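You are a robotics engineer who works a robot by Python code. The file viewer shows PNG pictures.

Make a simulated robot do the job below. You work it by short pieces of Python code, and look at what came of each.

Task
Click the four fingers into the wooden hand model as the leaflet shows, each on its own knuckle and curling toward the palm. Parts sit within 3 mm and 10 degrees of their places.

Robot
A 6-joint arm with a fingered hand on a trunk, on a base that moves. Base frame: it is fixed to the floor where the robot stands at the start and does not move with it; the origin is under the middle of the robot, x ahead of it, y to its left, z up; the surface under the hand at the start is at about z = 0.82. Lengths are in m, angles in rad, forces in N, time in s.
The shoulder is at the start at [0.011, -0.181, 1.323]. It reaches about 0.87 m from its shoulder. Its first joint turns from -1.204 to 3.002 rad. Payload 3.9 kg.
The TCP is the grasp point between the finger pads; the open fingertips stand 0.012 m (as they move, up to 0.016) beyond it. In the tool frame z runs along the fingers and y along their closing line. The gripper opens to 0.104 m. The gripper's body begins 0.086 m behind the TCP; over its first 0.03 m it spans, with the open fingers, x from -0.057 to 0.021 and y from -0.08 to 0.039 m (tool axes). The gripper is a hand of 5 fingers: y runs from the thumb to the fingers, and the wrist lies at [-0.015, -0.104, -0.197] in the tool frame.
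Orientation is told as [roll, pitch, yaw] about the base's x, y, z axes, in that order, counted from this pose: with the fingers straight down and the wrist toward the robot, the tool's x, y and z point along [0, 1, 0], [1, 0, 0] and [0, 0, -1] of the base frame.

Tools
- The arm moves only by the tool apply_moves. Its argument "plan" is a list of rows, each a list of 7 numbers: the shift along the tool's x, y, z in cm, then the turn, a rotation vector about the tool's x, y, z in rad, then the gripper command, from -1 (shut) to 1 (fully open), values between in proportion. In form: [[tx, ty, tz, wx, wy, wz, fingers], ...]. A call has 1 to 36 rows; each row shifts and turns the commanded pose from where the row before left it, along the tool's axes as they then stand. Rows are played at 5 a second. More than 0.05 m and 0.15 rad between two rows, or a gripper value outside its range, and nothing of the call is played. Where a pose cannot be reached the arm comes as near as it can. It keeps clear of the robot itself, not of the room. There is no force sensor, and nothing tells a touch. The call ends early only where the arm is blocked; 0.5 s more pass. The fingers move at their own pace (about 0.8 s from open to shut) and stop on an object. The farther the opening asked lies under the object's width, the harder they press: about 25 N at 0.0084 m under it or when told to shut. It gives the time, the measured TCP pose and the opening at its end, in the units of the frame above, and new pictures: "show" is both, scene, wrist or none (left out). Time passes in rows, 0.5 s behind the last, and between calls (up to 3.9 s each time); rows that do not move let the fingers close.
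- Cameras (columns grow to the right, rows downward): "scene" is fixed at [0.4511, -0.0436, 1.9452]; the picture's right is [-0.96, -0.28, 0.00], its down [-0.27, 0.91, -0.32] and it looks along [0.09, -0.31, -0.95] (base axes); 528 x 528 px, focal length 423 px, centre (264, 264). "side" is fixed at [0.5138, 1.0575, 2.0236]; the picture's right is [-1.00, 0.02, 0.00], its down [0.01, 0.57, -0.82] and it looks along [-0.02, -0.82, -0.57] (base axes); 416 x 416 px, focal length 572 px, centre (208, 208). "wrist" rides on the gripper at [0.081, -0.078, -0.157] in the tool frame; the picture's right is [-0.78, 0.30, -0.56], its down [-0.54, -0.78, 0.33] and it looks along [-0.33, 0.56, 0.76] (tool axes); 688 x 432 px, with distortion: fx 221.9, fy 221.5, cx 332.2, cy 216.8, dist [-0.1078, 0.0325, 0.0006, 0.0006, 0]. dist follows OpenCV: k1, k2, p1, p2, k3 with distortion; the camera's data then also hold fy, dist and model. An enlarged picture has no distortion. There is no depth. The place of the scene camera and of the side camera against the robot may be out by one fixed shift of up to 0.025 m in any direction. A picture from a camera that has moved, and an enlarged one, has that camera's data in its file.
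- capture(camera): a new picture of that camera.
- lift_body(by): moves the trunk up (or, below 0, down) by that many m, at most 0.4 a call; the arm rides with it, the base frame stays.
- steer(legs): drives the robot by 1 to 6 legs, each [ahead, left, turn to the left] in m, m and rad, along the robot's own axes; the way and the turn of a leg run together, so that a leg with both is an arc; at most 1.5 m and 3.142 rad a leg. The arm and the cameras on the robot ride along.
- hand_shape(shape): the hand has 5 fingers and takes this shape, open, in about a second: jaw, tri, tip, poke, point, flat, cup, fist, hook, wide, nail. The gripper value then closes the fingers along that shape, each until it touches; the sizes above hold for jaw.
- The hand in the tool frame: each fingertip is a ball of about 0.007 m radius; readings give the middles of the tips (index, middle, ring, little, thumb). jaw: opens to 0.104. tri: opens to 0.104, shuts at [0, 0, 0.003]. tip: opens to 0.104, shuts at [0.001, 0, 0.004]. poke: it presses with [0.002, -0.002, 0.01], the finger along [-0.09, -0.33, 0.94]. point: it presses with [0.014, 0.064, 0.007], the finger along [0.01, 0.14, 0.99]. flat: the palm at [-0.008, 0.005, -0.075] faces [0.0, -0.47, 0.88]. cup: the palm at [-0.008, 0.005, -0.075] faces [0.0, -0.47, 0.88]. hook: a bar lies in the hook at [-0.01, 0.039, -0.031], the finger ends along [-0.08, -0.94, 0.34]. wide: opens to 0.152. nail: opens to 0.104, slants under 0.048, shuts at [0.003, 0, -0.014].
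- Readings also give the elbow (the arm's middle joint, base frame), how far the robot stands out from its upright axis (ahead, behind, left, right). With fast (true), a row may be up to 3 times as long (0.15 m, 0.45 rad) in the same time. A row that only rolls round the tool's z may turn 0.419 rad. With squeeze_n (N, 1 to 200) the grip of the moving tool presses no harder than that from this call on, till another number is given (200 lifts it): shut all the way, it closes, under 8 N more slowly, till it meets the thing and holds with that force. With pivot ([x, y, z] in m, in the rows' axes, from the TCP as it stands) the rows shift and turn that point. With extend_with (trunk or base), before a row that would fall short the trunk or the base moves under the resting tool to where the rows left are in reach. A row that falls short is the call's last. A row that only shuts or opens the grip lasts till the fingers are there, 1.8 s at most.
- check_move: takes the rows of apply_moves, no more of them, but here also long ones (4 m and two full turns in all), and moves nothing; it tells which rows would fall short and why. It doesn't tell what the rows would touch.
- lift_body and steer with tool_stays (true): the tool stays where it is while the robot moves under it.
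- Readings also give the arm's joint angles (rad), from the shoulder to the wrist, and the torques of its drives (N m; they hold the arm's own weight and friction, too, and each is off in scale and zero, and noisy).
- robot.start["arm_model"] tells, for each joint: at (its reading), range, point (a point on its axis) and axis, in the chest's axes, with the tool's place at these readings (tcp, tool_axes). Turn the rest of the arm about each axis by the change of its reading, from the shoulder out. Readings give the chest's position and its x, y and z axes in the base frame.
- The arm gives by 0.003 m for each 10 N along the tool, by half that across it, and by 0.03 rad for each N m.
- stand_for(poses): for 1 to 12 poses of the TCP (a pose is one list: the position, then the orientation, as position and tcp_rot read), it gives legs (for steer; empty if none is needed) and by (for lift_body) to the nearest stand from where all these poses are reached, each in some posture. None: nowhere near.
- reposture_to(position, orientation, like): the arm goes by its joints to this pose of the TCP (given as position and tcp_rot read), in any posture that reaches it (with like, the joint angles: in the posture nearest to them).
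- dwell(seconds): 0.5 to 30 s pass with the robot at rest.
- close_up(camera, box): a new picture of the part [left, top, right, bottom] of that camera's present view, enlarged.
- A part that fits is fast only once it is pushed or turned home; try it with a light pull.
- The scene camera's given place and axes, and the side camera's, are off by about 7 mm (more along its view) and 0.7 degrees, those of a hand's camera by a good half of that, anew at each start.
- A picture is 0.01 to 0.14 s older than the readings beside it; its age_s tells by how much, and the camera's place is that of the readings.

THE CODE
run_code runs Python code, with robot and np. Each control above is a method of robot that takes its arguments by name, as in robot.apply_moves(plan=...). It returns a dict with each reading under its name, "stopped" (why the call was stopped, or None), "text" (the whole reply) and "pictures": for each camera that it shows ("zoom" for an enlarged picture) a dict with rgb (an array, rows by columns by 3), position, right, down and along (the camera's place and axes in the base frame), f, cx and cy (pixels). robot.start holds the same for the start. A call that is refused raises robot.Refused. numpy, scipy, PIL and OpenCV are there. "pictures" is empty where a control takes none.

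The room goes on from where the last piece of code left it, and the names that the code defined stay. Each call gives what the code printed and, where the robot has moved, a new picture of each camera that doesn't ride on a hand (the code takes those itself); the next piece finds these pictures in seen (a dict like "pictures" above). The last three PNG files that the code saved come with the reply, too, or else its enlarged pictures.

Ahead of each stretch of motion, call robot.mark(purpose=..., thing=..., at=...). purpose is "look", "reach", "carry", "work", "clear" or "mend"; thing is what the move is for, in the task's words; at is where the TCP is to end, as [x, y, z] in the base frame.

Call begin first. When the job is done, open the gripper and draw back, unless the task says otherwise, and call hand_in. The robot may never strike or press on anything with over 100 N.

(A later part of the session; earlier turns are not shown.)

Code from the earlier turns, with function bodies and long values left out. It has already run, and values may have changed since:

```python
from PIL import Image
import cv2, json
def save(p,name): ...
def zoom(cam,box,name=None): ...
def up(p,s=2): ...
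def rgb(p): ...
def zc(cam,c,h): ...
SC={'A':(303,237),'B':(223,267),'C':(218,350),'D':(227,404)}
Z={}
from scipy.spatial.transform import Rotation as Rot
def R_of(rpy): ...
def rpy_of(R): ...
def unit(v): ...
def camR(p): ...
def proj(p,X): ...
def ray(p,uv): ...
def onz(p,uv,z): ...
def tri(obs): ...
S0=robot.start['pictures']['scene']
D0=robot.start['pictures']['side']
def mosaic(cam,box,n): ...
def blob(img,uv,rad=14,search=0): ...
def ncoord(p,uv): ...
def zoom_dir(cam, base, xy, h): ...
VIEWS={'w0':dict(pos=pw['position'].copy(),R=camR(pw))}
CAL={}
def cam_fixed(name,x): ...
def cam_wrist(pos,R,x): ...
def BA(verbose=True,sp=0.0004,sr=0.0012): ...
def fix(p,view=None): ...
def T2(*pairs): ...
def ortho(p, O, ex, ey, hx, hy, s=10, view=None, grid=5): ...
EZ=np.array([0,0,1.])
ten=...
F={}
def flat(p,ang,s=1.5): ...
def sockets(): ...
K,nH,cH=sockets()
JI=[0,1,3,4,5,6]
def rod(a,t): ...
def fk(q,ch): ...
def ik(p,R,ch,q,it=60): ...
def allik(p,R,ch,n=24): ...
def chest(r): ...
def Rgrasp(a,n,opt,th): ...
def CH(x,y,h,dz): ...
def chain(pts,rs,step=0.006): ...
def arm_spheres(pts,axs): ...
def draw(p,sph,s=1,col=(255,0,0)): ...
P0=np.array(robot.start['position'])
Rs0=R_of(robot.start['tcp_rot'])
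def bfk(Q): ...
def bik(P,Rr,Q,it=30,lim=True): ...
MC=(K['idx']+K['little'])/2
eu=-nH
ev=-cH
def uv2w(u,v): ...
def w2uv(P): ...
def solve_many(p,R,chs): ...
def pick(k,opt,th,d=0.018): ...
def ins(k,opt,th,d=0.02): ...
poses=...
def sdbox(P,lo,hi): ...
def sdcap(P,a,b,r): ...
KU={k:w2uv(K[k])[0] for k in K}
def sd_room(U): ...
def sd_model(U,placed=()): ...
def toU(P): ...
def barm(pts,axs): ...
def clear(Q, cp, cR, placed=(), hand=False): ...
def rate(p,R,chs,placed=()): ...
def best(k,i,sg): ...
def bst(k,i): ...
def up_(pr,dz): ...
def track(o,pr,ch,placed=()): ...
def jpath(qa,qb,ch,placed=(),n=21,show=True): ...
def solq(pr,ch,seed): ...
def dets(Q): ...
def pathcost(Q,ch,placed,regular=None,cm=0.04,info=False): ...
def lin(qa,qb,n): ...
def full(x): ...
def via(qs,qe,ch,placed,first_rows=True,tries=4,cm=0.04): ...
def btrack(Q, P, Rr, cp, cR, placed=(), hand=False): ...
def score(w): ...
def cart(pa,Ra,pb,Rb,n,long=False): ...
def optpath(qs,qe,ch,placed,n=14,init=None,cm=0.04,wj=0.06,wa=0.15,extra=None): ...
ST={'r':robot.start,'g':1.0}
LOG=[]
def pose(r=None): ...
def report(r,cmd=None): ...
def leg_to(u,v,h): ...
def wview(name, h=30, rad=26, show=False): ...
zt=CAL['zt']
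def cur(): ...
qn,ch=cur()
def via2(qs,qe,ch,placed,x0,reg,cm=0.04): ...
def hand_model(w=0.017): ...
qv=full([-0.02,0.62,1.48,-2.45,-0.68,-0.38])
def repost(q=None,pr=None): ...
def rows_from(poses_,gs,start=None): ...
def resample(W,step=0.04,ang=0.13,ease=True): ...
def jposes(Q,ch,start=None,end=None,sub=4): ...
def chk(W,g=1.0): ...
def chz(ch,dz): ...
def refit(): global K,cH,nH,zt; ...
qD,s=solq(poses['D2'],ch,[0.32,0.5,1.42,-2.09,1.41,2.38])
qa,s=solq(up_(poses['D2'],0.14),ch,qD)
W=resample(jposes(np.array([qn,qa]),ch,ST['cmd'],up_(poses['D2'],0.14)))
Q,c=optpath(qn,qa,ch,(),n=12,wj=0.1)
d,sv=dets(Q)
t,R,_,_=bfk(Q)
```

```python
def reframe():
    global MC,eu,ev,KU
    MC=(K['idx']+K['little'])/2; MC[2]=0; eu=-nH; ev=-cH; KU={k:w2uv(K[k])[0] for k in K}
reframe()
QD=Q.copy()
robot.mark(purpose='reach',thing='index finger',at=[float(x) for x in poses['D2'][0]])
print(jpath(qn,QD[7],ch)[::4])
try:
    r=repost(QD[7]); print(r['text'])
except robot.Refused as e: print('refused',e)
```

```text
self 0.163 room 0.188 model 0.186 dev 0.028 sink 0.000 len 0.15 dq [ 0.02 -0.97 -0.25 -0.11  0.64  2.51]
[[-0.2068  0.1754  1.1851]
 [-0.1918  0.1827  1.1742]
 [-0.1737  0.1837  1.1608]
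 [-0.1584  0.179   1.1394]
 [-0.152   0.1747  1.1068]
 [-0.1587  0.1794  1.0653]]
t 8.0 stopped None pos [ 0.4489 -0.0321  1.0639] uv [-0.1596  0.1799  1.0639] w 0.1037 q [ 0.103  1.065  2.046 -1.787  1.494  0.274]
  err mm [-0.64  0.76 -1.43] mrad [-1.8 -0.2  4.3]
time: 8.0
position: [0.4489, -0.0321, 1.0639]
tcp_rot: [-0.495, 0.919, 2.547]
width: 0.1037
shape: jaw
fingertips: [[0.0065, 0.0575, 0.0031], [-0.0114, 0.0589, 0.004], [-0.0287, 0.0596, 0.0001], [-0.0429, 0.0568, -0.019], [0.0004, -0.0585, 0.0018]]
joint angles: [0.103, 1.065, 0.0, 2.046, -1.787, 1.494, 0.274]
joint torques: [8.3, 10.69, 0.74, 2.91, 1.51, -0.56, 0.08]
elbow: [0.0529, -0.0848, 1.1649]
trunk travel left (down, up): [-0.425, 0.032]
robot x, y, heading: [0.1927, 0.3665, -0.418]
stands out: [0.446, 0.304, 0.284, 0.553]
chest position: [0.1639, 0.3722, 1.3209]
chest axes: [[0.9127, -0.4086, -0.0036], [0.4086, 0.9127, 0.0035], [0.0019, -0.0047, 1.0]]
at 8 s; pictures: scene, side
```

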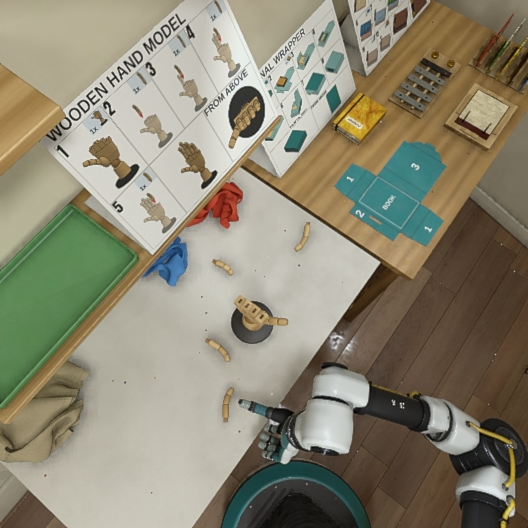

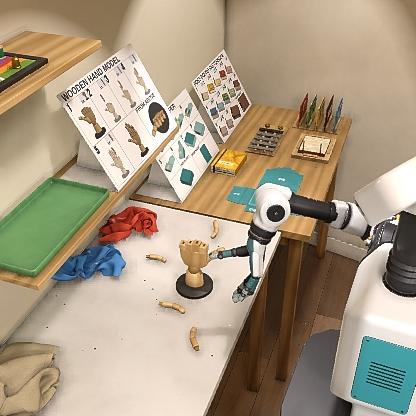

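```python
p=wview('w2'); BA(); refit(); reframe()
def G(w): return float(np.clip(2*w/0.104-1,-1,1))
def play(W,gs,check=True,**kw):
    if np.isscalar(gs): gs=[gs]*len(W)
    rows=rows_from(W,gs)
    if check:
        t=robot.check_move(plan=rows)['text']
        if not t.startswith('every row'): print(t); return None
    r=robot.apply_moves(plan=rows,**kw); ST['g']=gs[-1]; report(r,W[-1]); return r
poses['D2']=pick('D',2,8)
qn,ch=cur(); tgt=up_(poses['D2'],0.07); qa,s=solq(tgt,ch,qD)
Q,c=optpath(qn,qa,ch,(),n=6,wj=0.1); pathcost(Q,ch,(),info=True)
W=resample(jposes(Q,ch,ST['cmd'],tgt),ang=0.14); print(len(W)); print(toU(np.array([w[0] for w in W]))[::3])
r=play(W,list(np.linspace(1,G(0.036),len(W)-2))+[G(0.036)]*2); print(r['fingertips'])
p=wview('w3'); Image.fromarray(up(p,2)).save('a.png'); BA(); refit(); reframe()
```

```text
w2 [('b2', [-3.5, -3.2]), ('b3', [-2.2, -2.6]), ('g2', [-2.5, -2.5]), ('k2', [-2.1, -2.8]), ('k3', [-0.9, -1.8]), ('r3', [-1.7, -2.6]), ('w1', [-0.7, -2.0]), ('w2', [-2.0, -2.5]), ('y2', [-0.8, -2.1]), ('y3', [-1.9, -2.3])]
rms 0.37017447256318037 table 0.8181932594355513 0.00206045289342135
scene [-0.0078 -0.0113  0.0078] [-0.0039  0.0031 -0.0073] side [-0.002  -0.017   0.0047] [ 0.0059 -0.002   0.0015]
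wrist [-0.0026  0.0005 -0.0012  0.001   0.0045  0.0015] [0.0012 0.0005 0.0023 0.001  0.0008 0.0014]
pt sd [0.0013 0.0009]
w0 [-0.0003 -0.0001  0.0001  0.0002  0.      0.0002]
w1 [ 0.0004  0.     -0.0003  0.0009 -0.0008 -0.0002]
w2 [-0.0001  0.      0.0001  0.0008 -0.0006  0.0011]
little [ 0.5594 -0.2708  0.9807] [np.float64(5.82), np.float64(11.27), np.float64(5.7), np.float64(11.52)]
ring [ 0.5395 -0.2628  0.9887] [np.float64(5.88), np.float64(11.27), np.float64(5.64), np.float64(11.44)]
mid [ 0.5196 -0.2548  0.9936] [np.float64(5.96), np.float64(11.73), np.float64(5.95), np.float64(11.61)]
idx [ 0.4998 -0.2467  0.9887] [np.float64(6.01), np.float64(11.6), np.float64(5.91), np.float64(11.59)]
pitch 0.021427935091593894
len 0.19 ang 2.64 jl 2.29 self 0.090 room 0.068 model 0.081 mg 0.47 sv [0.053 0.082 0.11  0.13 ]
21
[[-0.1572  0.18    1.0609]
 [-0.1471  0.1833  1.0344]
 [-0.1364  0.1878  1.008 ]
 [-0.1252  0.1933  0.9819]
 [-0.1138  0.1998  0.9559]
 [-0.102   0.2069  0.93  ]
 [-0.0901  0.2146  0.9042]]
t 13.2 stopped None pos [ 0.5297 -0.0243  0.8982] uv [-0.0877  0.2175  0.8982] w 0.0366 q [ 0.271  0.48   1.417 -2.124  1.342  2.344]
  err mm [-0.65  0.95  1.31] mrad [-4.1  0.7 -2.7]
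[[0.0064, 0.0249, 0.0041], [-0.0112, 0.0249, 0.0042], [-0.0267, 0.0255, -0.0003], [-0.0431, 0.0282, -0.0121], [-0.0003, -0.0261, 0.0033]]
w3 [('b3', [-2.8, -3.1]), ('g2', [-2.9, -3.1]), ('k3', [-3.0, -3.1]), ('y2', [-2.9, -3.0])]
rms 0.37570384344541086 table 0.8231084340873294 0.001390992826538212
scene [-0.0105 -0.0117  0.0158] [-0.0035  0.0032 -0.0067] side [-0.0052 -0.0141  0.013 ] [ 0.006  -0.0019  0.002 ]
wrist [ 0.0003  0.0017 -0.0073  0.0013  0.0046  0.0011] [0.0007 0.0003 0.0015 0.001  0.0008 0.0014]
pt sd [0.001  0.0007]
w0 [-0.0002  0.0003  0.0004  0.0009 -0.      0.0004]
w1 [ 0.0006  0.     -0.0001  0.0011 -0.0011  0.    ]
w2 [-0.      0.0001 -0.      0.0012 -0.0006  0.0012]
w3 [-0.0003 -0.0005 -0.0003 -0.0008  0.0001 -0.0001]
little [ 0.557  -0.2712  0.986 ] [np.float64(5.84), np.float64(11.3), np.float64(5.71), np.float64(11.55)]
ring [ 0.537  -0.2632  0.994 ] [np.float64(5.89), np.float64(11.3), np.float64(5.66), np.float64(11.47)]
mid [ 0.5171 -0.2552  0.9989] [np.float64(5.98), np.float64(11.77), np.float64(5.96), np.float64(11.64)]
idx [ 0.4972 -0.2471  0.994 ] [np.float64(6.03), np.float64(11.63), np.float64(5.93), np.float64(11.62)]
pitch 0.02148333126163683
at 13 s; pictures: scene, side, a.png
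```

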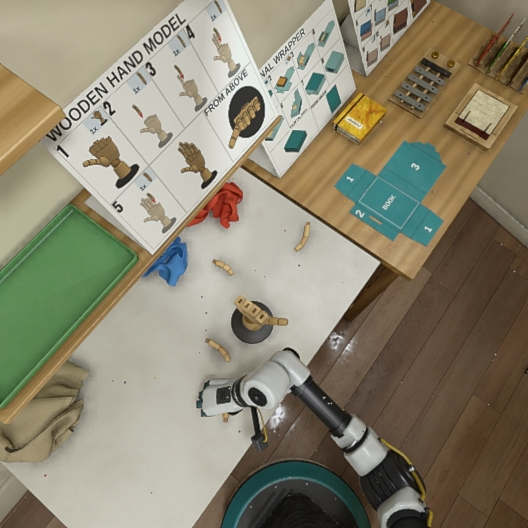

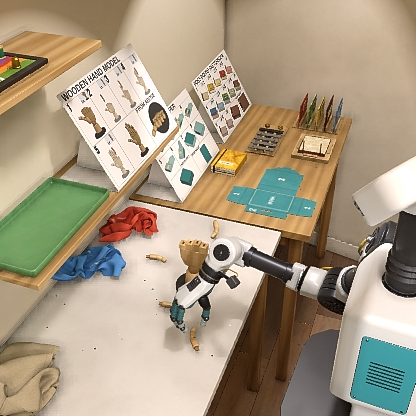

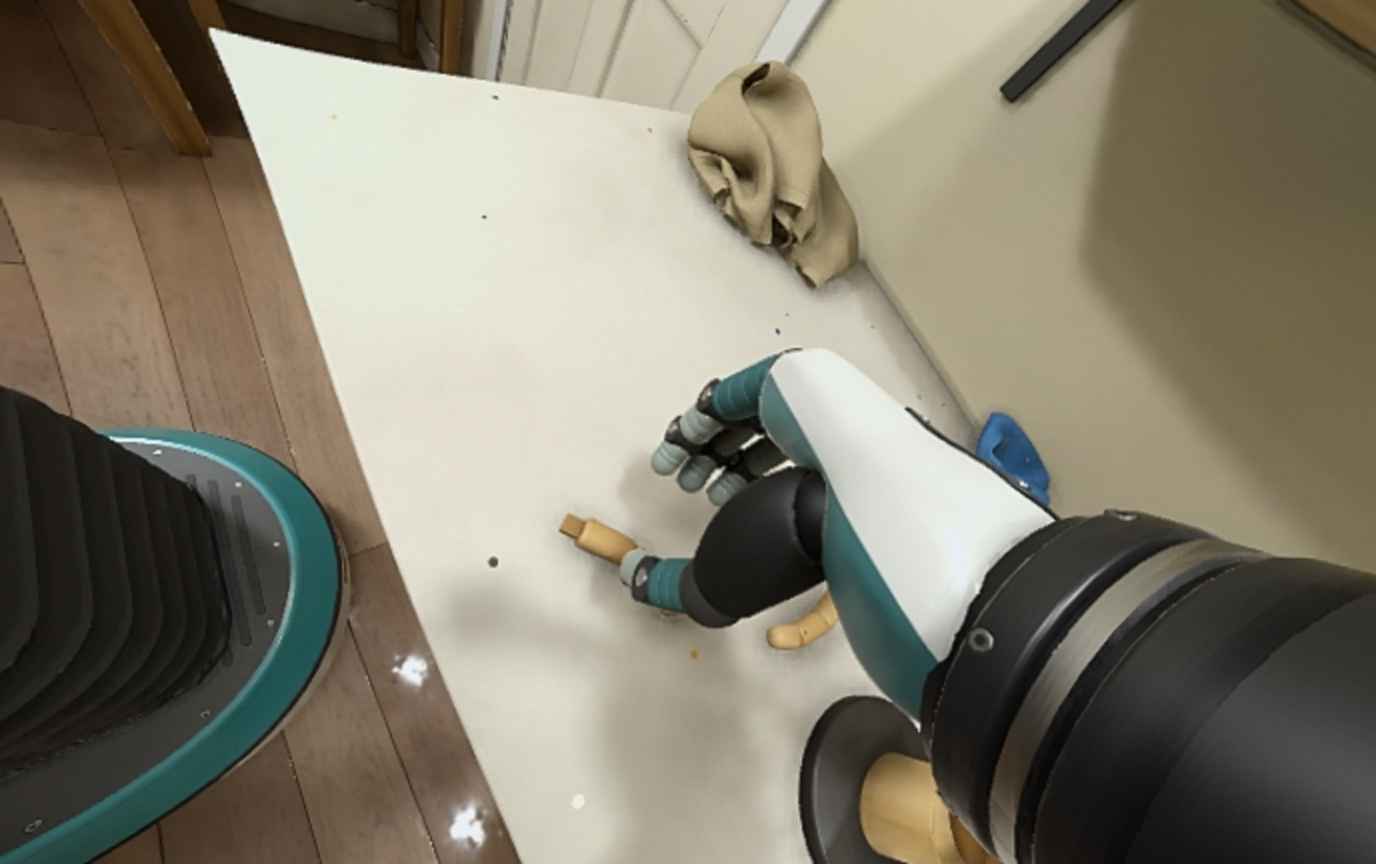

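```python
def tipsW(r=None):
    r=r or ST['r']; p,R=pose(r); return np.array([np.r_[p+R@np.array(t),0.007] for t in r['fingertips']])
def zat(cam,X,half):
    # zoom about world point X, half-size in m
    if cam=='wrist':
        base=robot.capture(camera='wrist')['pictures']['wrist']
    else: base=S0 if cam=='scene' else D0
    q=fix(base); c=(X-q['position'])@camR(q); h=max(8,int(round(base['f']*half/c[2]*(0.9 if cam=='wrist' else 1))))
    return zoom_dir(cam,base,c[:2]/c[2],h)
p,R=pose(); T=tipsW()
H3={c:zat(c,p+R@np.array([0,0,-0.03]),0.075) for c in('scene','side')}; H3['wrist']=zat('wrist',p,0.035)
Image.fromarray(np.hstack([draw(H3['scene'],T,832/528),draw(H3['side'],T,2)])).save('a.png')
Image.fromarray(draw(H3['wrist'],T,2)).save('b.png')
print(VIEWS['w3']['pos'],(VIEWS['w3']['pos']-p)@R,(VIEWS['w0']['pos']-P0)@Rs0)
```

```text
[0.438  0.0088 1.0643] [ 0.0824 -0.0768 -0.1562] [ 0.0808 -0.0789 -0.1571]
at 13 s; pictures: a.png, b.png
```

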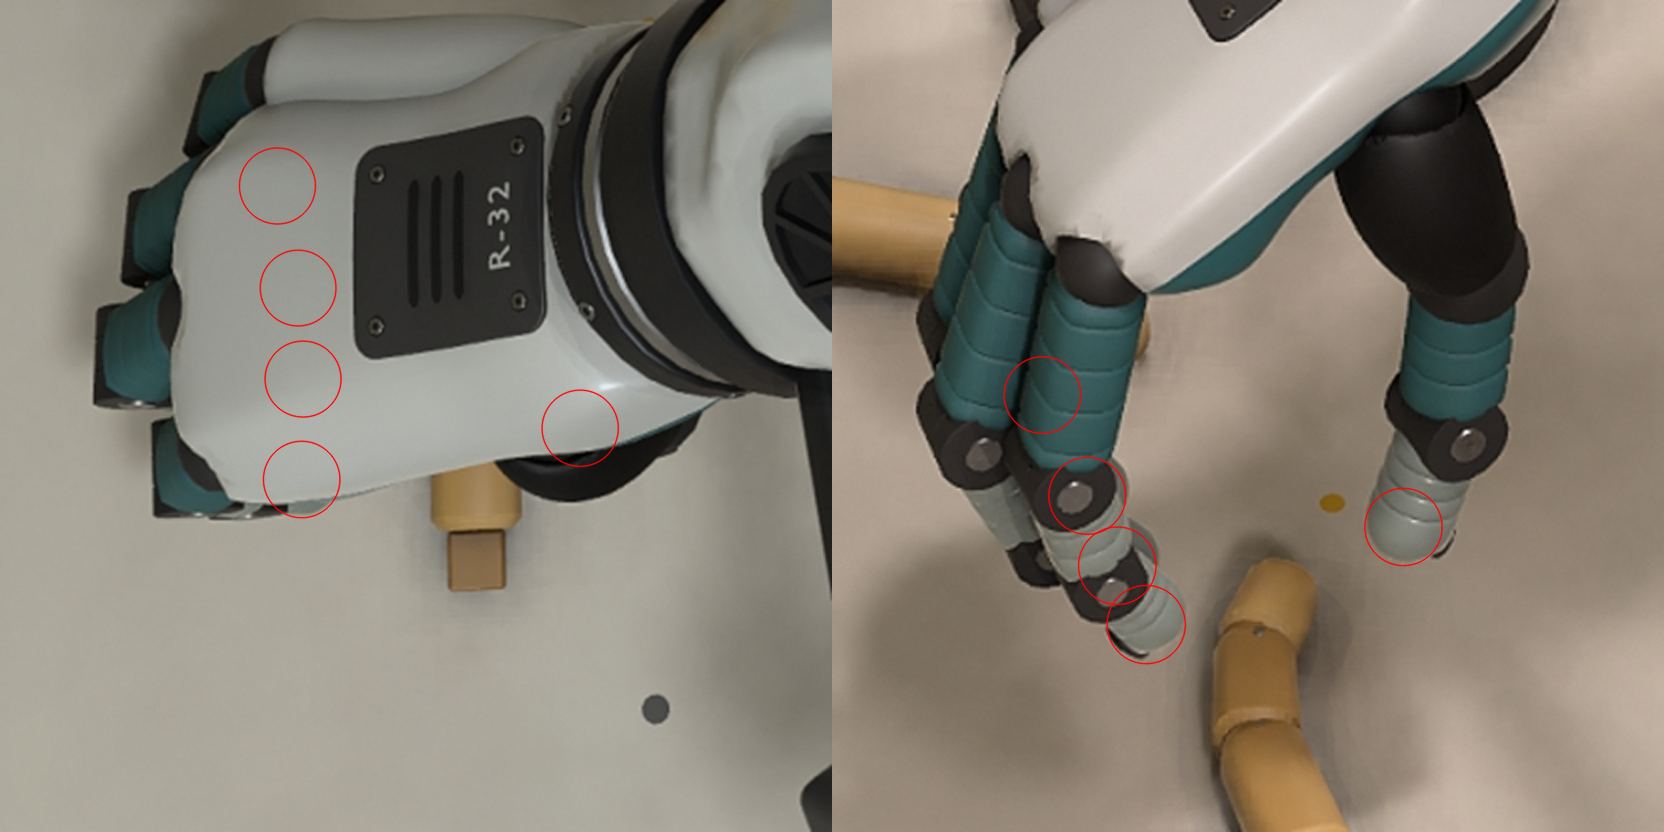

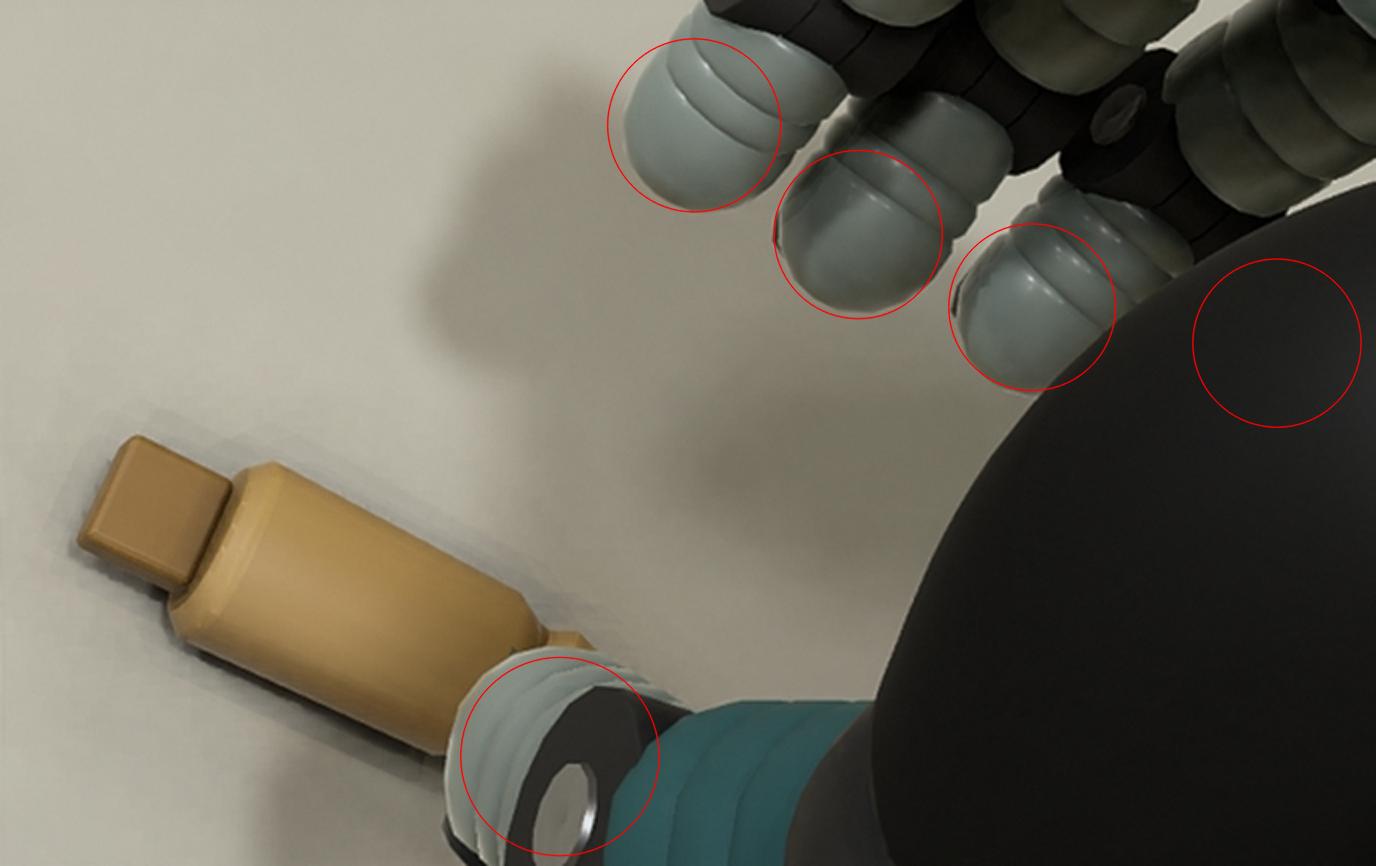

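```python
rs_=[robot.start]+LOG
for v,r in zip(('w0','w1','w2','w3'),rs_):
    p,R=pose(r); V=VIEWS[v]; Rc=R.T@V['R']
    t,Rf,_,_=fk(np.array(r['joint angles']),chest(r))
    print(v,(V['pos']-p)@R,Rot.from_matrix(Rc).as_rotvec(),'| in cam',(p-V['pos'])@V['R'],'| fk',(t-V['pos'])@V['R'],Rot.from_matrix(Rf.T@V['R']).as_rotvec())
r=robot.capture(camera='wrist'); print(r['pictures']['wrist']['position'],r['pictures']['wrist']['along'],r.keys())
print(CAL['x'][15:21])
```

```text
w0 [ 0.0808 -0.0789 -0.1571] [-0.6731  0.6724  2.5054] | in cam [-0.0013  0.0344  0.1904] | fk [-0.005   0.033   0.1862] [-0.6691  0.6736  2.5078]
w1 [ 0.0806 -0.0781 -0.1586] [-0.6738  0.6697  2.5066] | in cam [-0.0025  0.035   0.1911] | fk [-0.0035  0.033   0.189 ] [-0.6698  0.6716  2.5085]
w2 [ 0.0817 -0.0792 -0.157 ] [-0.6713  0.6701  2.5059] | in cam [-0.0002  0.0343  0.1908] | fk [0.0008 0.0376 0.1908] [-0.6759  0.6686  2.5095]
w3 [ 0.0824 -0.0768 -0.1562] [-0.6673  0.6734  2.5066] | in cam [0.0005 0.0367 0.1891] | fk [0.0008 0.0332 0.1897] [-0.6679  0.6755  2.5068]
[0.438  0.0088 1.0643] [ 0.5968 -0.036  -0.8016] dict_keys(['stopped', 'text', 'taken', 'pictures'])
[ 0.0003  0.0017 -0.0073  0.0013  0.0046  0.0011]
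at 13 s; pictures: none, as the robot has not moved
```

```python
MT=np.mean([(pose(r)[0]-VIEWS[v]['pos'])@VIEWS[v]['R'] for v,r in zip(('w0','w1','w2','w3'),rs_)],0)
MR=Rot.from_matrix([pose(r)[1].T@VIEWS[v]['R'] for v,r in zip(('w0','w1','w2','w3'),rs_)]).mean().as_matrix()
print(MT,-MR@MT,MR.T)
def cpose(p=None,pr=True):
    p=p or robot.capture(camera='wrist')['pictures']['wrist']; Rc=camR(p); t=p['position']+Rc@MT; R=Rc@MR.T
    if pr: print('  cam-tcp',t,'vs cmd mm',(1000*(t-ST['cmd'][0])).round(2),'mrad',(1000*Rot.from_matrix(R@ST['cmd'][1].T).as_rotvec()).round(1))
    return t,R
cpose()
def grasp_pose(k,th,d,h):
    R=Rgrasp(F[k]['a'],EZ,2,np.radians(th)); C=F[k]['O']+d*F[k]['a']; s=(zt+h-C[2])/-R[2,2]
    return C-R[:,2]*s+R[:,1]*0.0005,R
gD=grasp_pose('D',4,0.0165,0.0135); print(gD[0],zt)
robot.mark(purpose='reach',thing='index finger',at=[float(x) for x in gD[0]])
W=resample([ST['cmd'],up_(gD,0.03),up_(gD,0.001)],step=0.016); print(len(W))
r=play(W,G(0.036)); cpose()
p=wview('w4'); BA(); 
def tipsC(r=None):
    r=r or ST['r']; p,R=cpose(pr=False); return np.array([np.r_[p+R@np.array(t),0.007] for t in r['fingertips']])
T=tipsC(); print('tips above table',(T[:,2]-CAL['zt']))
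p,R=cpose()
H4={'side':zat('side',p,0.045),'wrist':zat('wrist',p,0.03)}
Image.fromarray(draw(H4['side'],T,2)).save('a.png'); Image.fromarray(draw(H4['wrist'],T,2)).save('b.png')
```

```text
[-0.0009  0.0351  0.1903] [ 0.0814 -0.0782 -0.1572] [[-0.7764  0.2975 -0.5556]
 [-0.5355 -0.7764  0.3325]
 [-0.3324  0.5556  0.7621]]
  cam-tcp [ 0.5306 -0.0222  0.8972] vs cmd mm [0.29 3.05 0.33] mrad [-0.9  1.1 -1.8]
[ 0.5278 -0.0236  0.8366] 0.8231084340873294
6
t 14.8 stopped None pos [ 0.5274 -0.0239  0.8365] uv [-0.0877  0.2183  0.8365] w 0.0366 q [ 0.211  0.426  1.328 -2.176  1.194  2.21 ]
  err mm [-0.42 -0.27 -1.11] mrad [ 1.4  2.6 -2.3]
  cam-tcp [ 0.5279 -0.0238  0.8365] vs cmd mm [ 0.08 -0.21 -1.07] mrad [ 1.9  0.8 -3.3]
w4 [('b3', [0.7, 1.5]), ('g2', [0.8, 1.3]), ('k3', [0.4, 1.1])]
rms 0.3846124396147981 table 0.82230455424348 0.0013138302849862748
scene [-0.01   -0.0115  0.0142] [-0.0036  0.0033 -0.0068] side [-0.0048 -0.0148  0.0112] [ 0.0059 -0.002   0.002 ]
wrist [-0.0002  0.0014 -0.0062  0.0014  0.0046  0.001 ] [0.0007 0.0003 0.0014 0.0009 0.0008 0.0013]
pt sd [0.001  0.0007]
w0 [-0.0002  0.0002  0.0004  0.0008  0.0001  0.0002]
w1 [ 0.0005 -0.     -0.0001  0.001  -0.001  -0.0002]
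w2 [-0.      0.0001  0.      0.0012 -0.0005  0.0011]
w3 [-0.0004 -0.001  -0.0004 -0.0012  0.0001 -0.0004]
w4 [ 0.0002  0.0003  0.0001  0.0004 -0.0002  0.0009]
tips above table [0.0106 0.0092 0.0126 0.0232 0.0109]
  cam-tcp [ 0.5279 -0.0238  0.8365] vs cmd mm [ 0.08 -0.21 -1.07] mrad [ 1.9  0.8 -3.3]
at 15 s; pictures: scene, side, a.png, b.png
```

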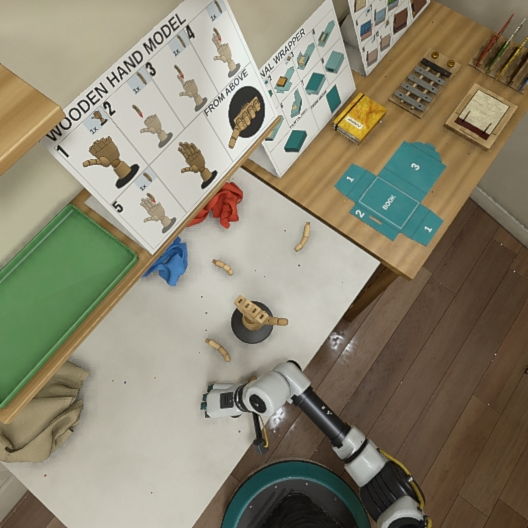

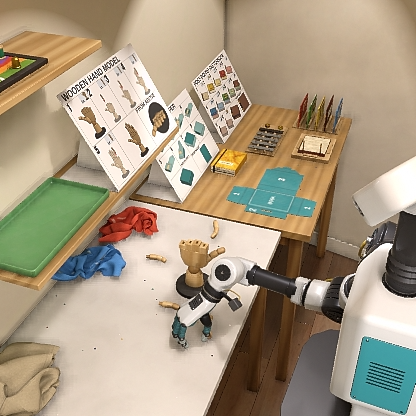

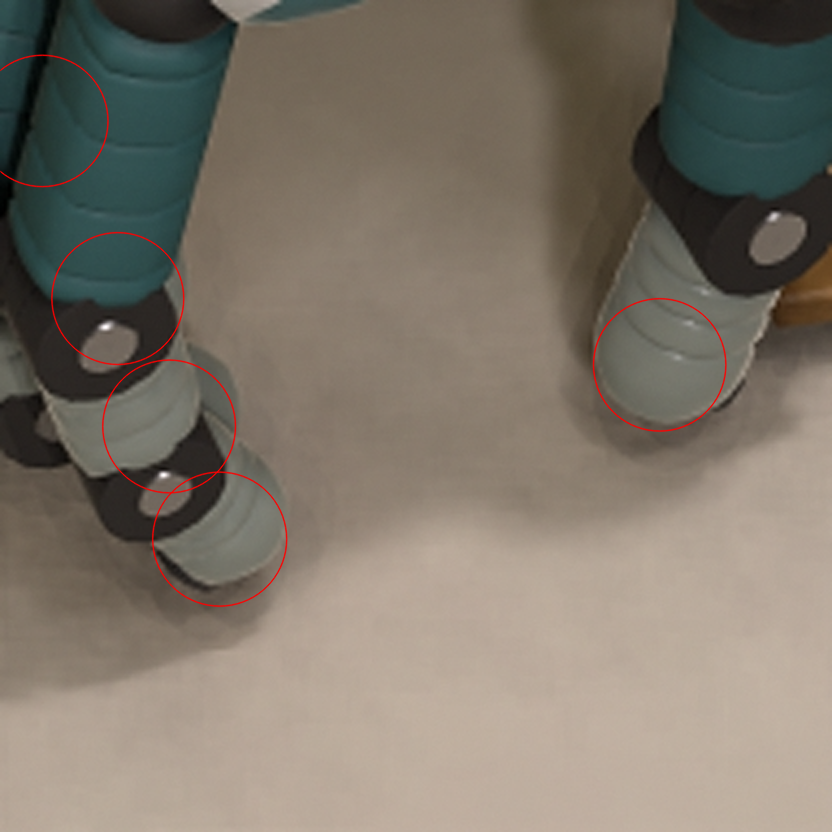

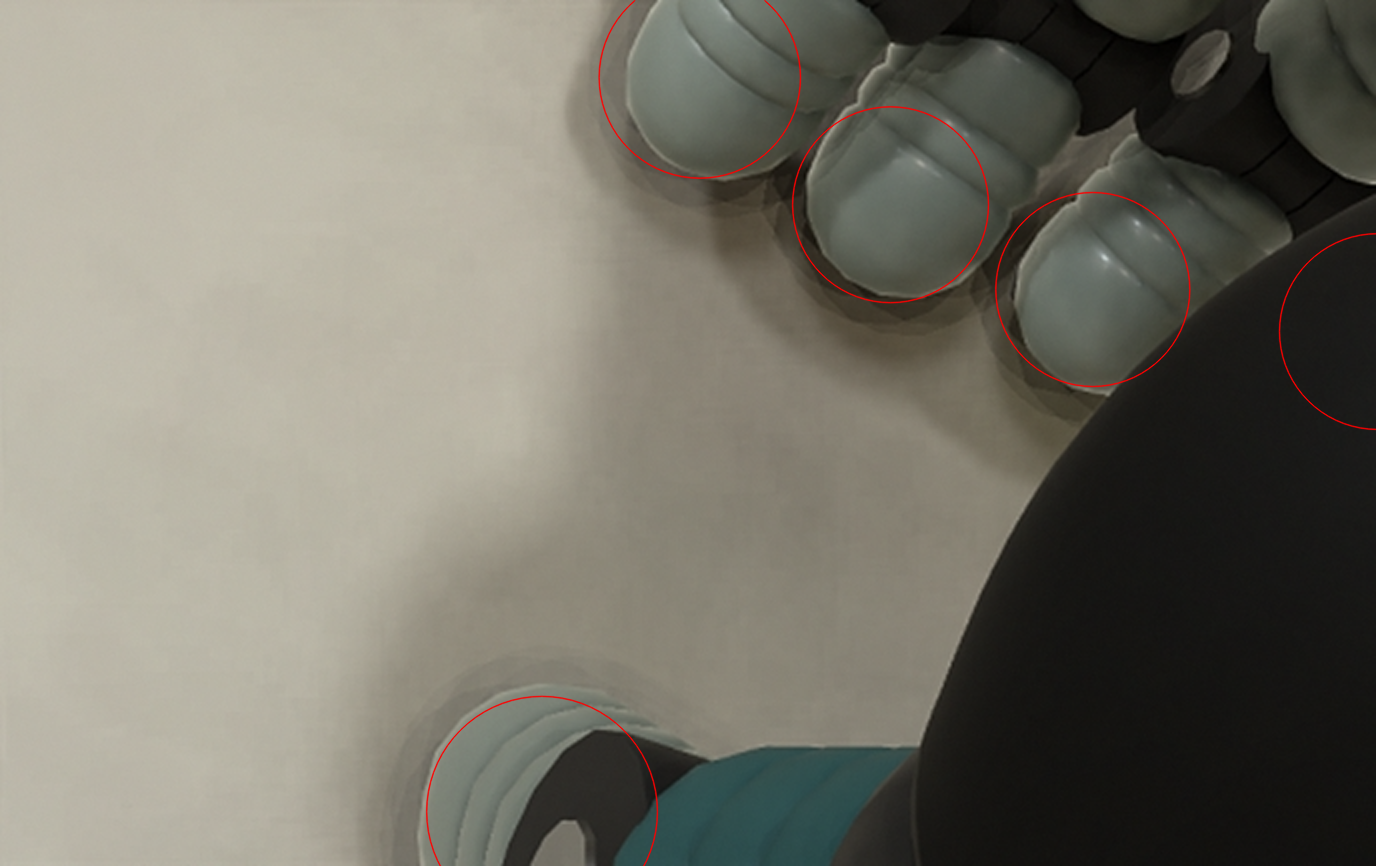

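```python
Image.fromarray(up(zoom('side',[130,270,270,410]),2)).save('a.png')
Image.fromarray(up(robot.capture(camera='wrist')['pictures']['wrist'],2)).save('b.png')
Image.fromarray(up(zoom('scene',[130,300,330,500]),2)).save('c.png')
print(r['text'])
```

```text
time: 14.8
position: [0.5274, -0.0239, 0.8365]
tcp_rot: [0.072, 0.002, 0.323]
width: 0.0366
shape: jaw
fingertips: [[0.0064, 0.0249, 0.0041], [-0.0112, 0.0249, 0.0042], [-0.0267, 0.0255, -0.0003], [-0.0431, 0.0282, -0.0121], [-0.0003, -0.0261, 0.0033]]
joint angles: [0.211, 0.426, 0.0, 1.328, -2.176, 1.194, 2.21]
joint torques: [12.05, 6.19, 0.61, 8.45, 1.94, -0.52, 0.01]
elbow: [0.1587, 0.0308, 1.0343]
joints allow a turn about the tool's z of: [0.524, -1.745]
trunk travel left (down, up): [-0.425, 0.032]
robot x, y, heading: [0.1927, 0.3665, -0.418]
stands out: [0.537, 0.304, 0.284, 0.415]
chest position: [0.1655, 0.3735, 1.3224]
chest axes: [[0.9127, -0.4086, -0.0041], [0.4086, 0.9127, 0.0029], [0.0026, -0.0043, 1.0]]
at 15 s; pictures: a.png, b.png, c.png
```

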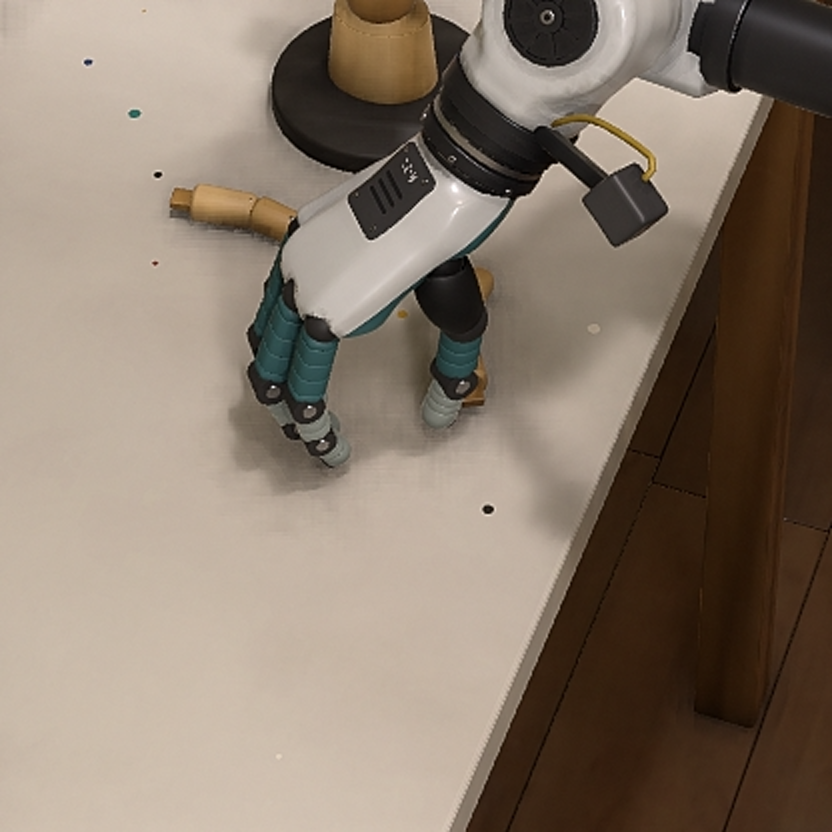

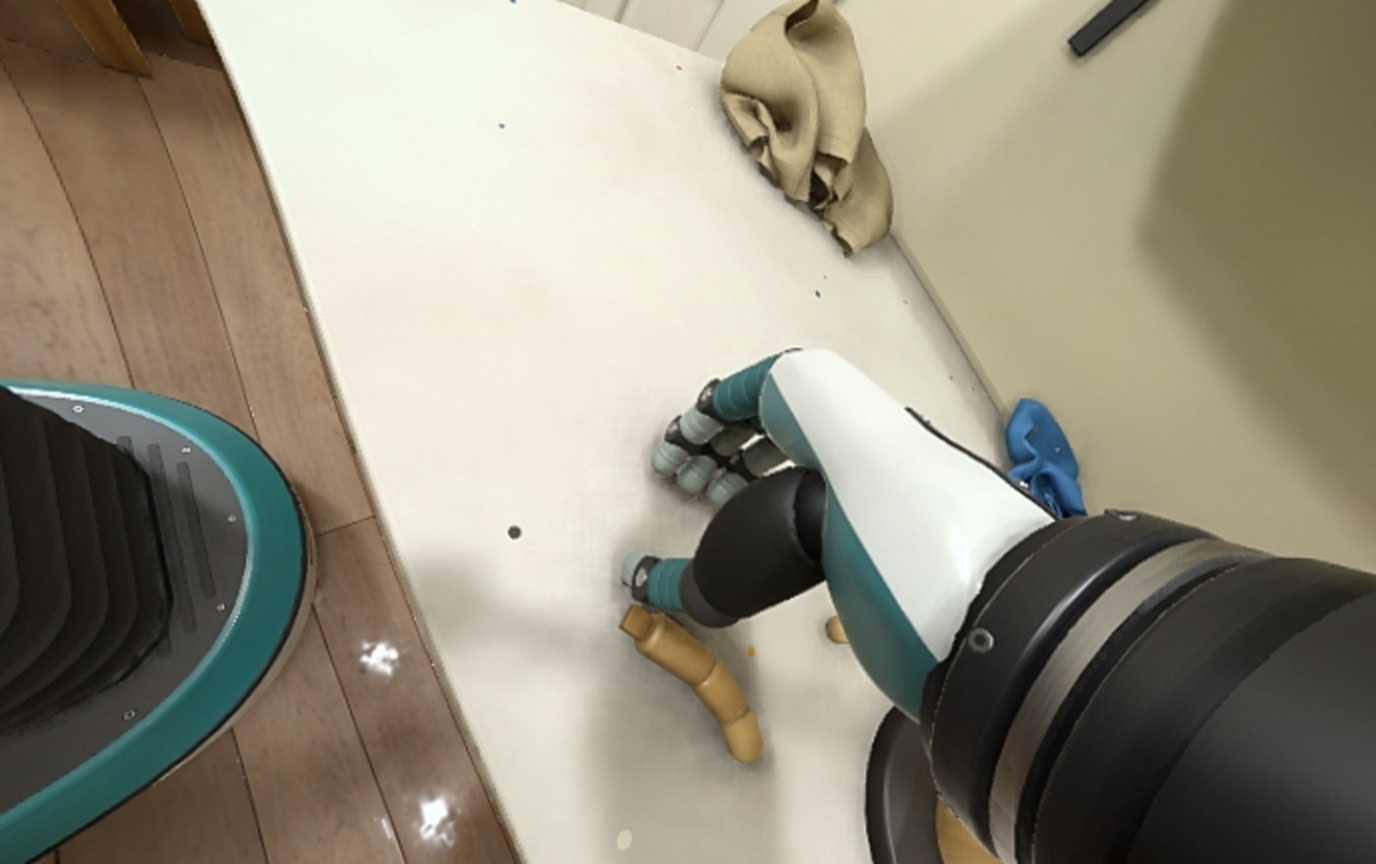

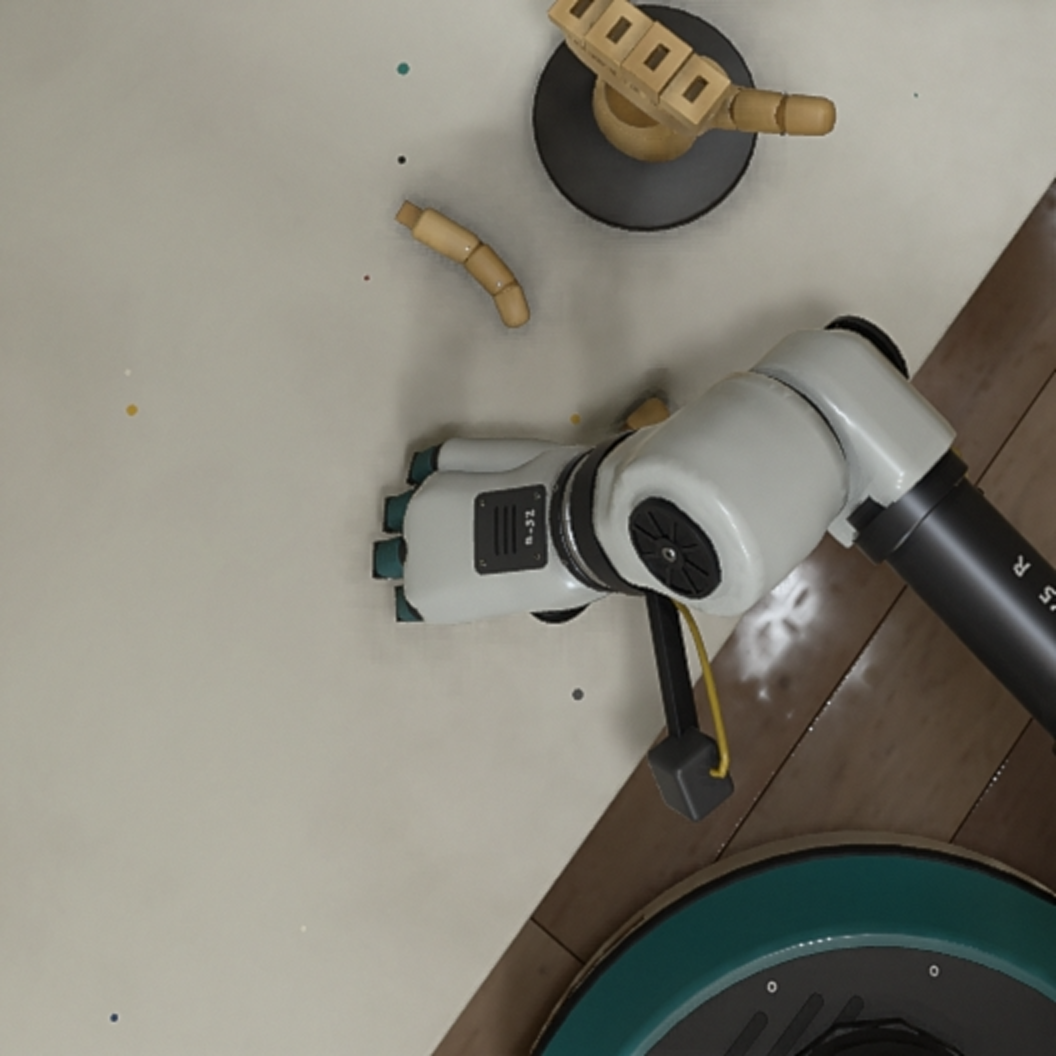

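```python
refit(); reframe()
ZD=zoom('wrist',[270,290,430,390]); 
uvc=lambda u,v:onz(fix(ZD),(u,v),zt+0.0087)
Image.fromarray(up(ZD,2)).save('a.png')
ims=[]
for k in 'ABC':
    p=zc('scene',SC[k],22); ims.append(np.abs(rgb(p).astype(int)-rgb(Z['sc'+k])).clip(0,85).astype(np.uint8)*3)
p=zoom('scene',[230,290,274,334]); ims.append(np.abs(rgb(p).astype(int)-rgb(Z['scK'])).clip(0,85).astype(np.uint8)*3)
Image.fromarray(np.vstack([np.hstack(ims[:2]),np.hstack(ims[2:])])).save('b.png')
```

```text
little [ 0.5573 -0.2711  0.9851] [np.float64(5.83), np.float64(11.29), np.float64(5.71), np.float64(11.54)]
ring [ 0.5374 -0.2631  0.9931] [np.float64(5.89), np.float64(11.29), np.float64(5.65), np.float64(11.46)]
mid [ 0.5175 -0.2551  0.998 ] [np.float64(5.97), np.float64(11.76), np.float64(5.96), np.float64(11.63)]
idx [ 0.4976 -0.2471  0.9931] [np.float64(6.02), np.float64(11.62), np.float64(5.92), np.float64(11.62)]
pitch 0.021468960526718196
at 15 s; pictures: a.png, b.png
```

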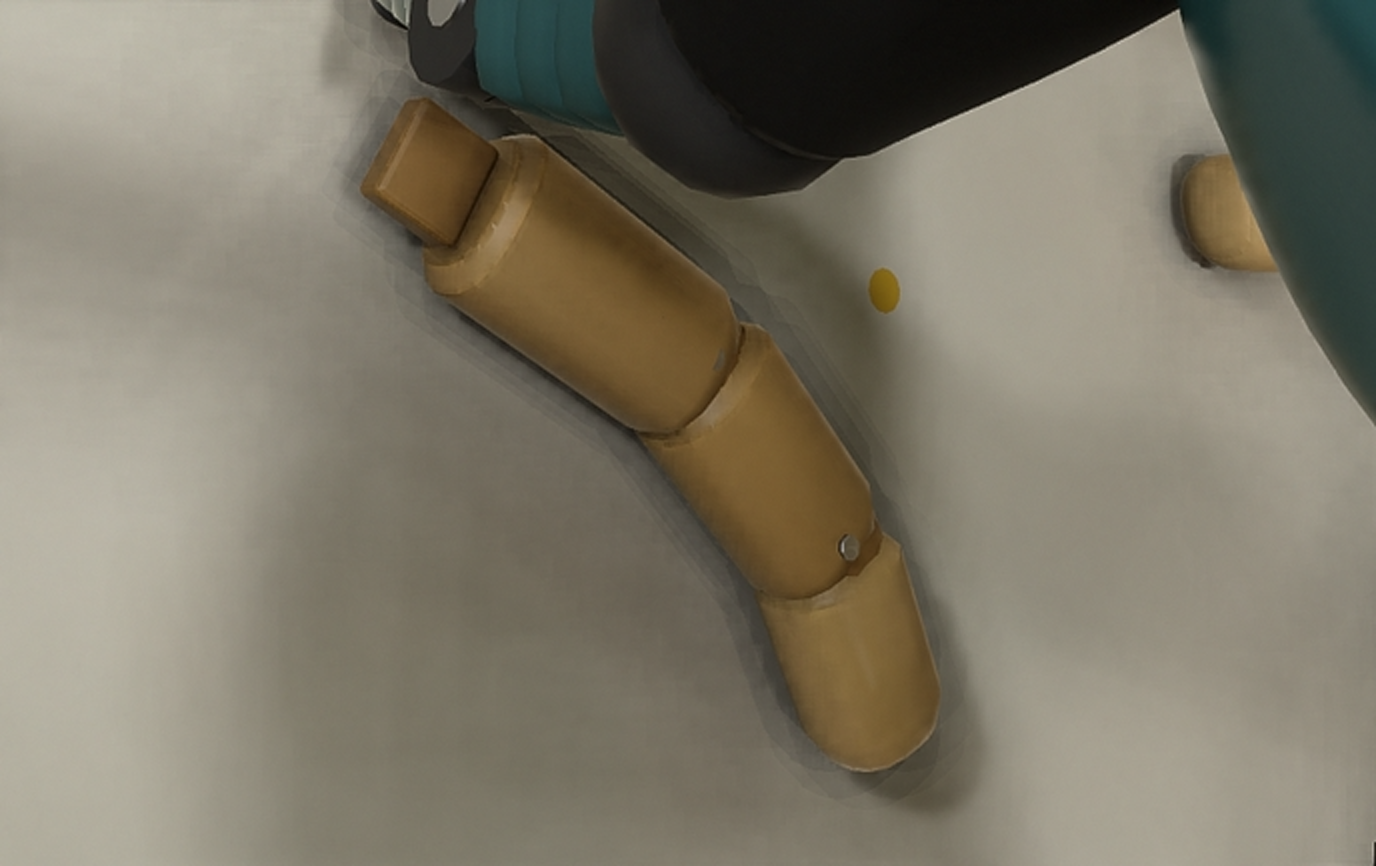

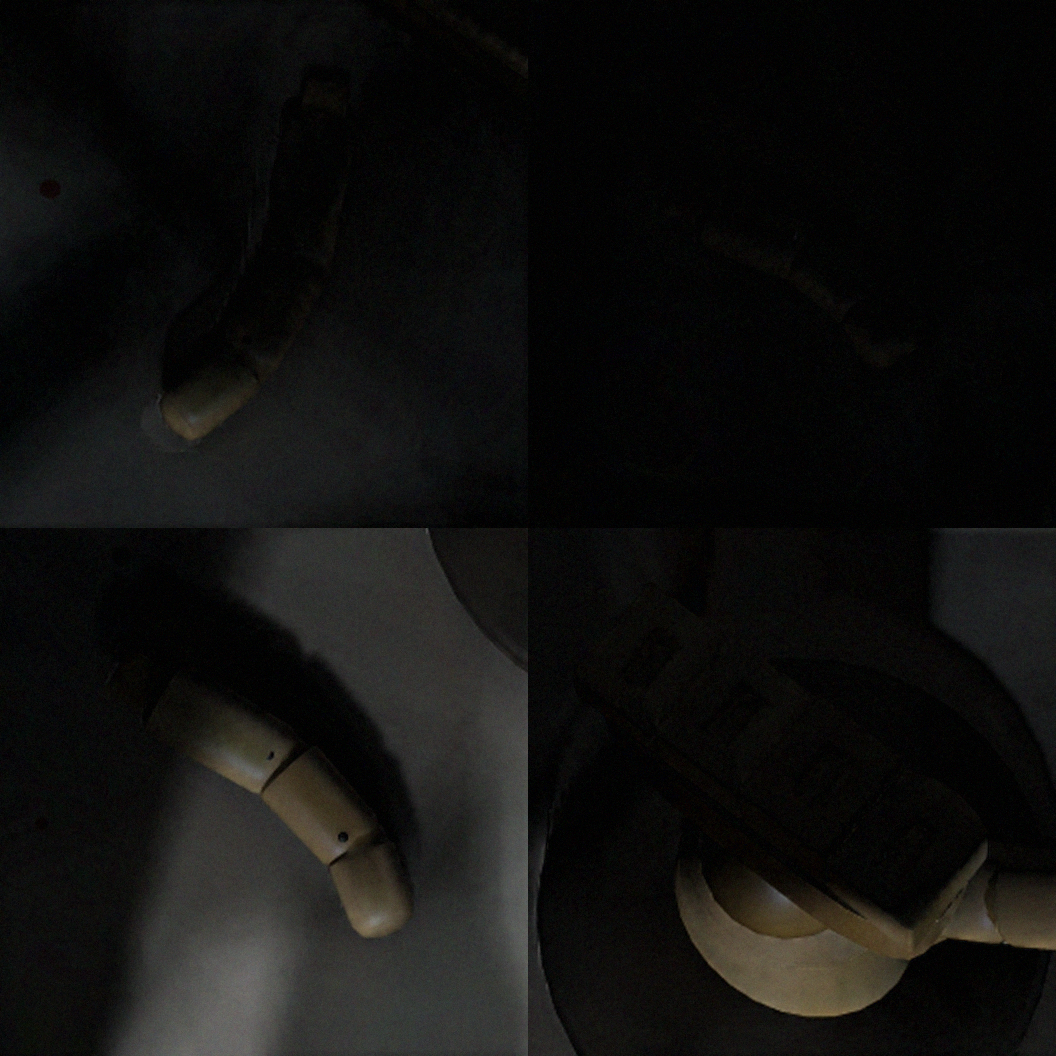

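```python
q=fix(ZD)
c4=np.array([onz(q,np.array(u)/2,zt+0.0087+0.0025) for u in ((427,100),(497,152),(452,248),(376,192))])
pin1=onz(q,(360,180),zt+0.0165); pin2=onz(q,(424,273.5),zt+0.016)
e=(c4[0]+c4[3])/2; a=pin1-e; a[2]=0; a=unit(a); c=np.cross(a,EZ); O=(c4[1]+c4[2])/2; O[2]=zt+0.0087
print(O,a,np.degrees(np.arctan2(a[1],a[0])),w2uv(O)); print(1000*(np.vstack([c4,pin1,pin2])-O)@np.column_stack([a,c]))
Dold=dict(F['D']); print(Dold)
FD=dict(O=O,a=a)
def ring(C,e1,e2,r,n=48): t=np.linspace(0,2*np.pi,n); return C+r*(np.cos(t)[:,None]*e1+np.sin(t)[:,None]*e2)
TEN=dict(L=0.0105,W=0.0108,T=0.005)
PROX={'A':0.038,'B':0.0253,'C':0.0325,'D':0.0325}
def fwire(O,Rf,k):
    a,c,n=Rf.T; L,W,T=TEN['L'],TEN['W']/2,TEN['T']/2; out=[]
    for s in (0,-L): out.append(np.array([O+s*a+i*W*c+j*T*n for i,j in((1,1),(1,-1),(-1,-1),(-1,1),(1,1))]))
    for i,j in((1,1),(1,-1),(-1,-1),(-1,1)): out.append(np.array([O+i*W*c+j*T*n,O-L*a+i*W*c+j*T*n]))
    out+= [ring(O+0.0025*a,c,n,0.0088),ring(O+(PROX[k]-0.003)*a,c,n,0.0083),ring(O,c,n,0.0068)]
    return out
def wire(p,lines,s=2,col=(0,255,0),im=None,view=None):
    im=up(p,s).copy() if im is None else im; q=fix(p,view)
    for L in lines:
        uv=proj(q,L)*s-0.5; cv2.polylines(im,[np.round(uv*16).astype(np.int32)],False,col,1,cv2.LINE_AA,4)
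    return im
def Rfin(a,n): a=unit(a); c=unit(np.cross(a,n)); return np.column_stack([a,c,np.cross(c,a)])
Image.fromarray(wire(ZD,fwire(O,Rfin(a,EZ),'D'))).save('a.png')
Image.fromarray(wire(H3['wrist'],fwire(Dold['O'],Rfin(Dold['a'],EZ),'D'))).save('b.png')
```

```text
[ 0.4867 -0.0511  0.831 ] [ 0.148 -0.989  0.   ] -81.48860842971418 [[-0.1156  0.1776  0.831 ]]
[[-9.6509 -5.1805]
 [-0.0518 -5.1825]
 [ 0.0518  5.1825]
 [-9.9837  5.1157]
 [30.1679 -0.0324]
 [52.3719  7.3473]]
{'O': array([ 0.5223, -0.0079,  0.831 ]), 'a': array([ 0.3195, -0.9476,  0.    ])}
at 15 s; pictures: a.png, b.png
```

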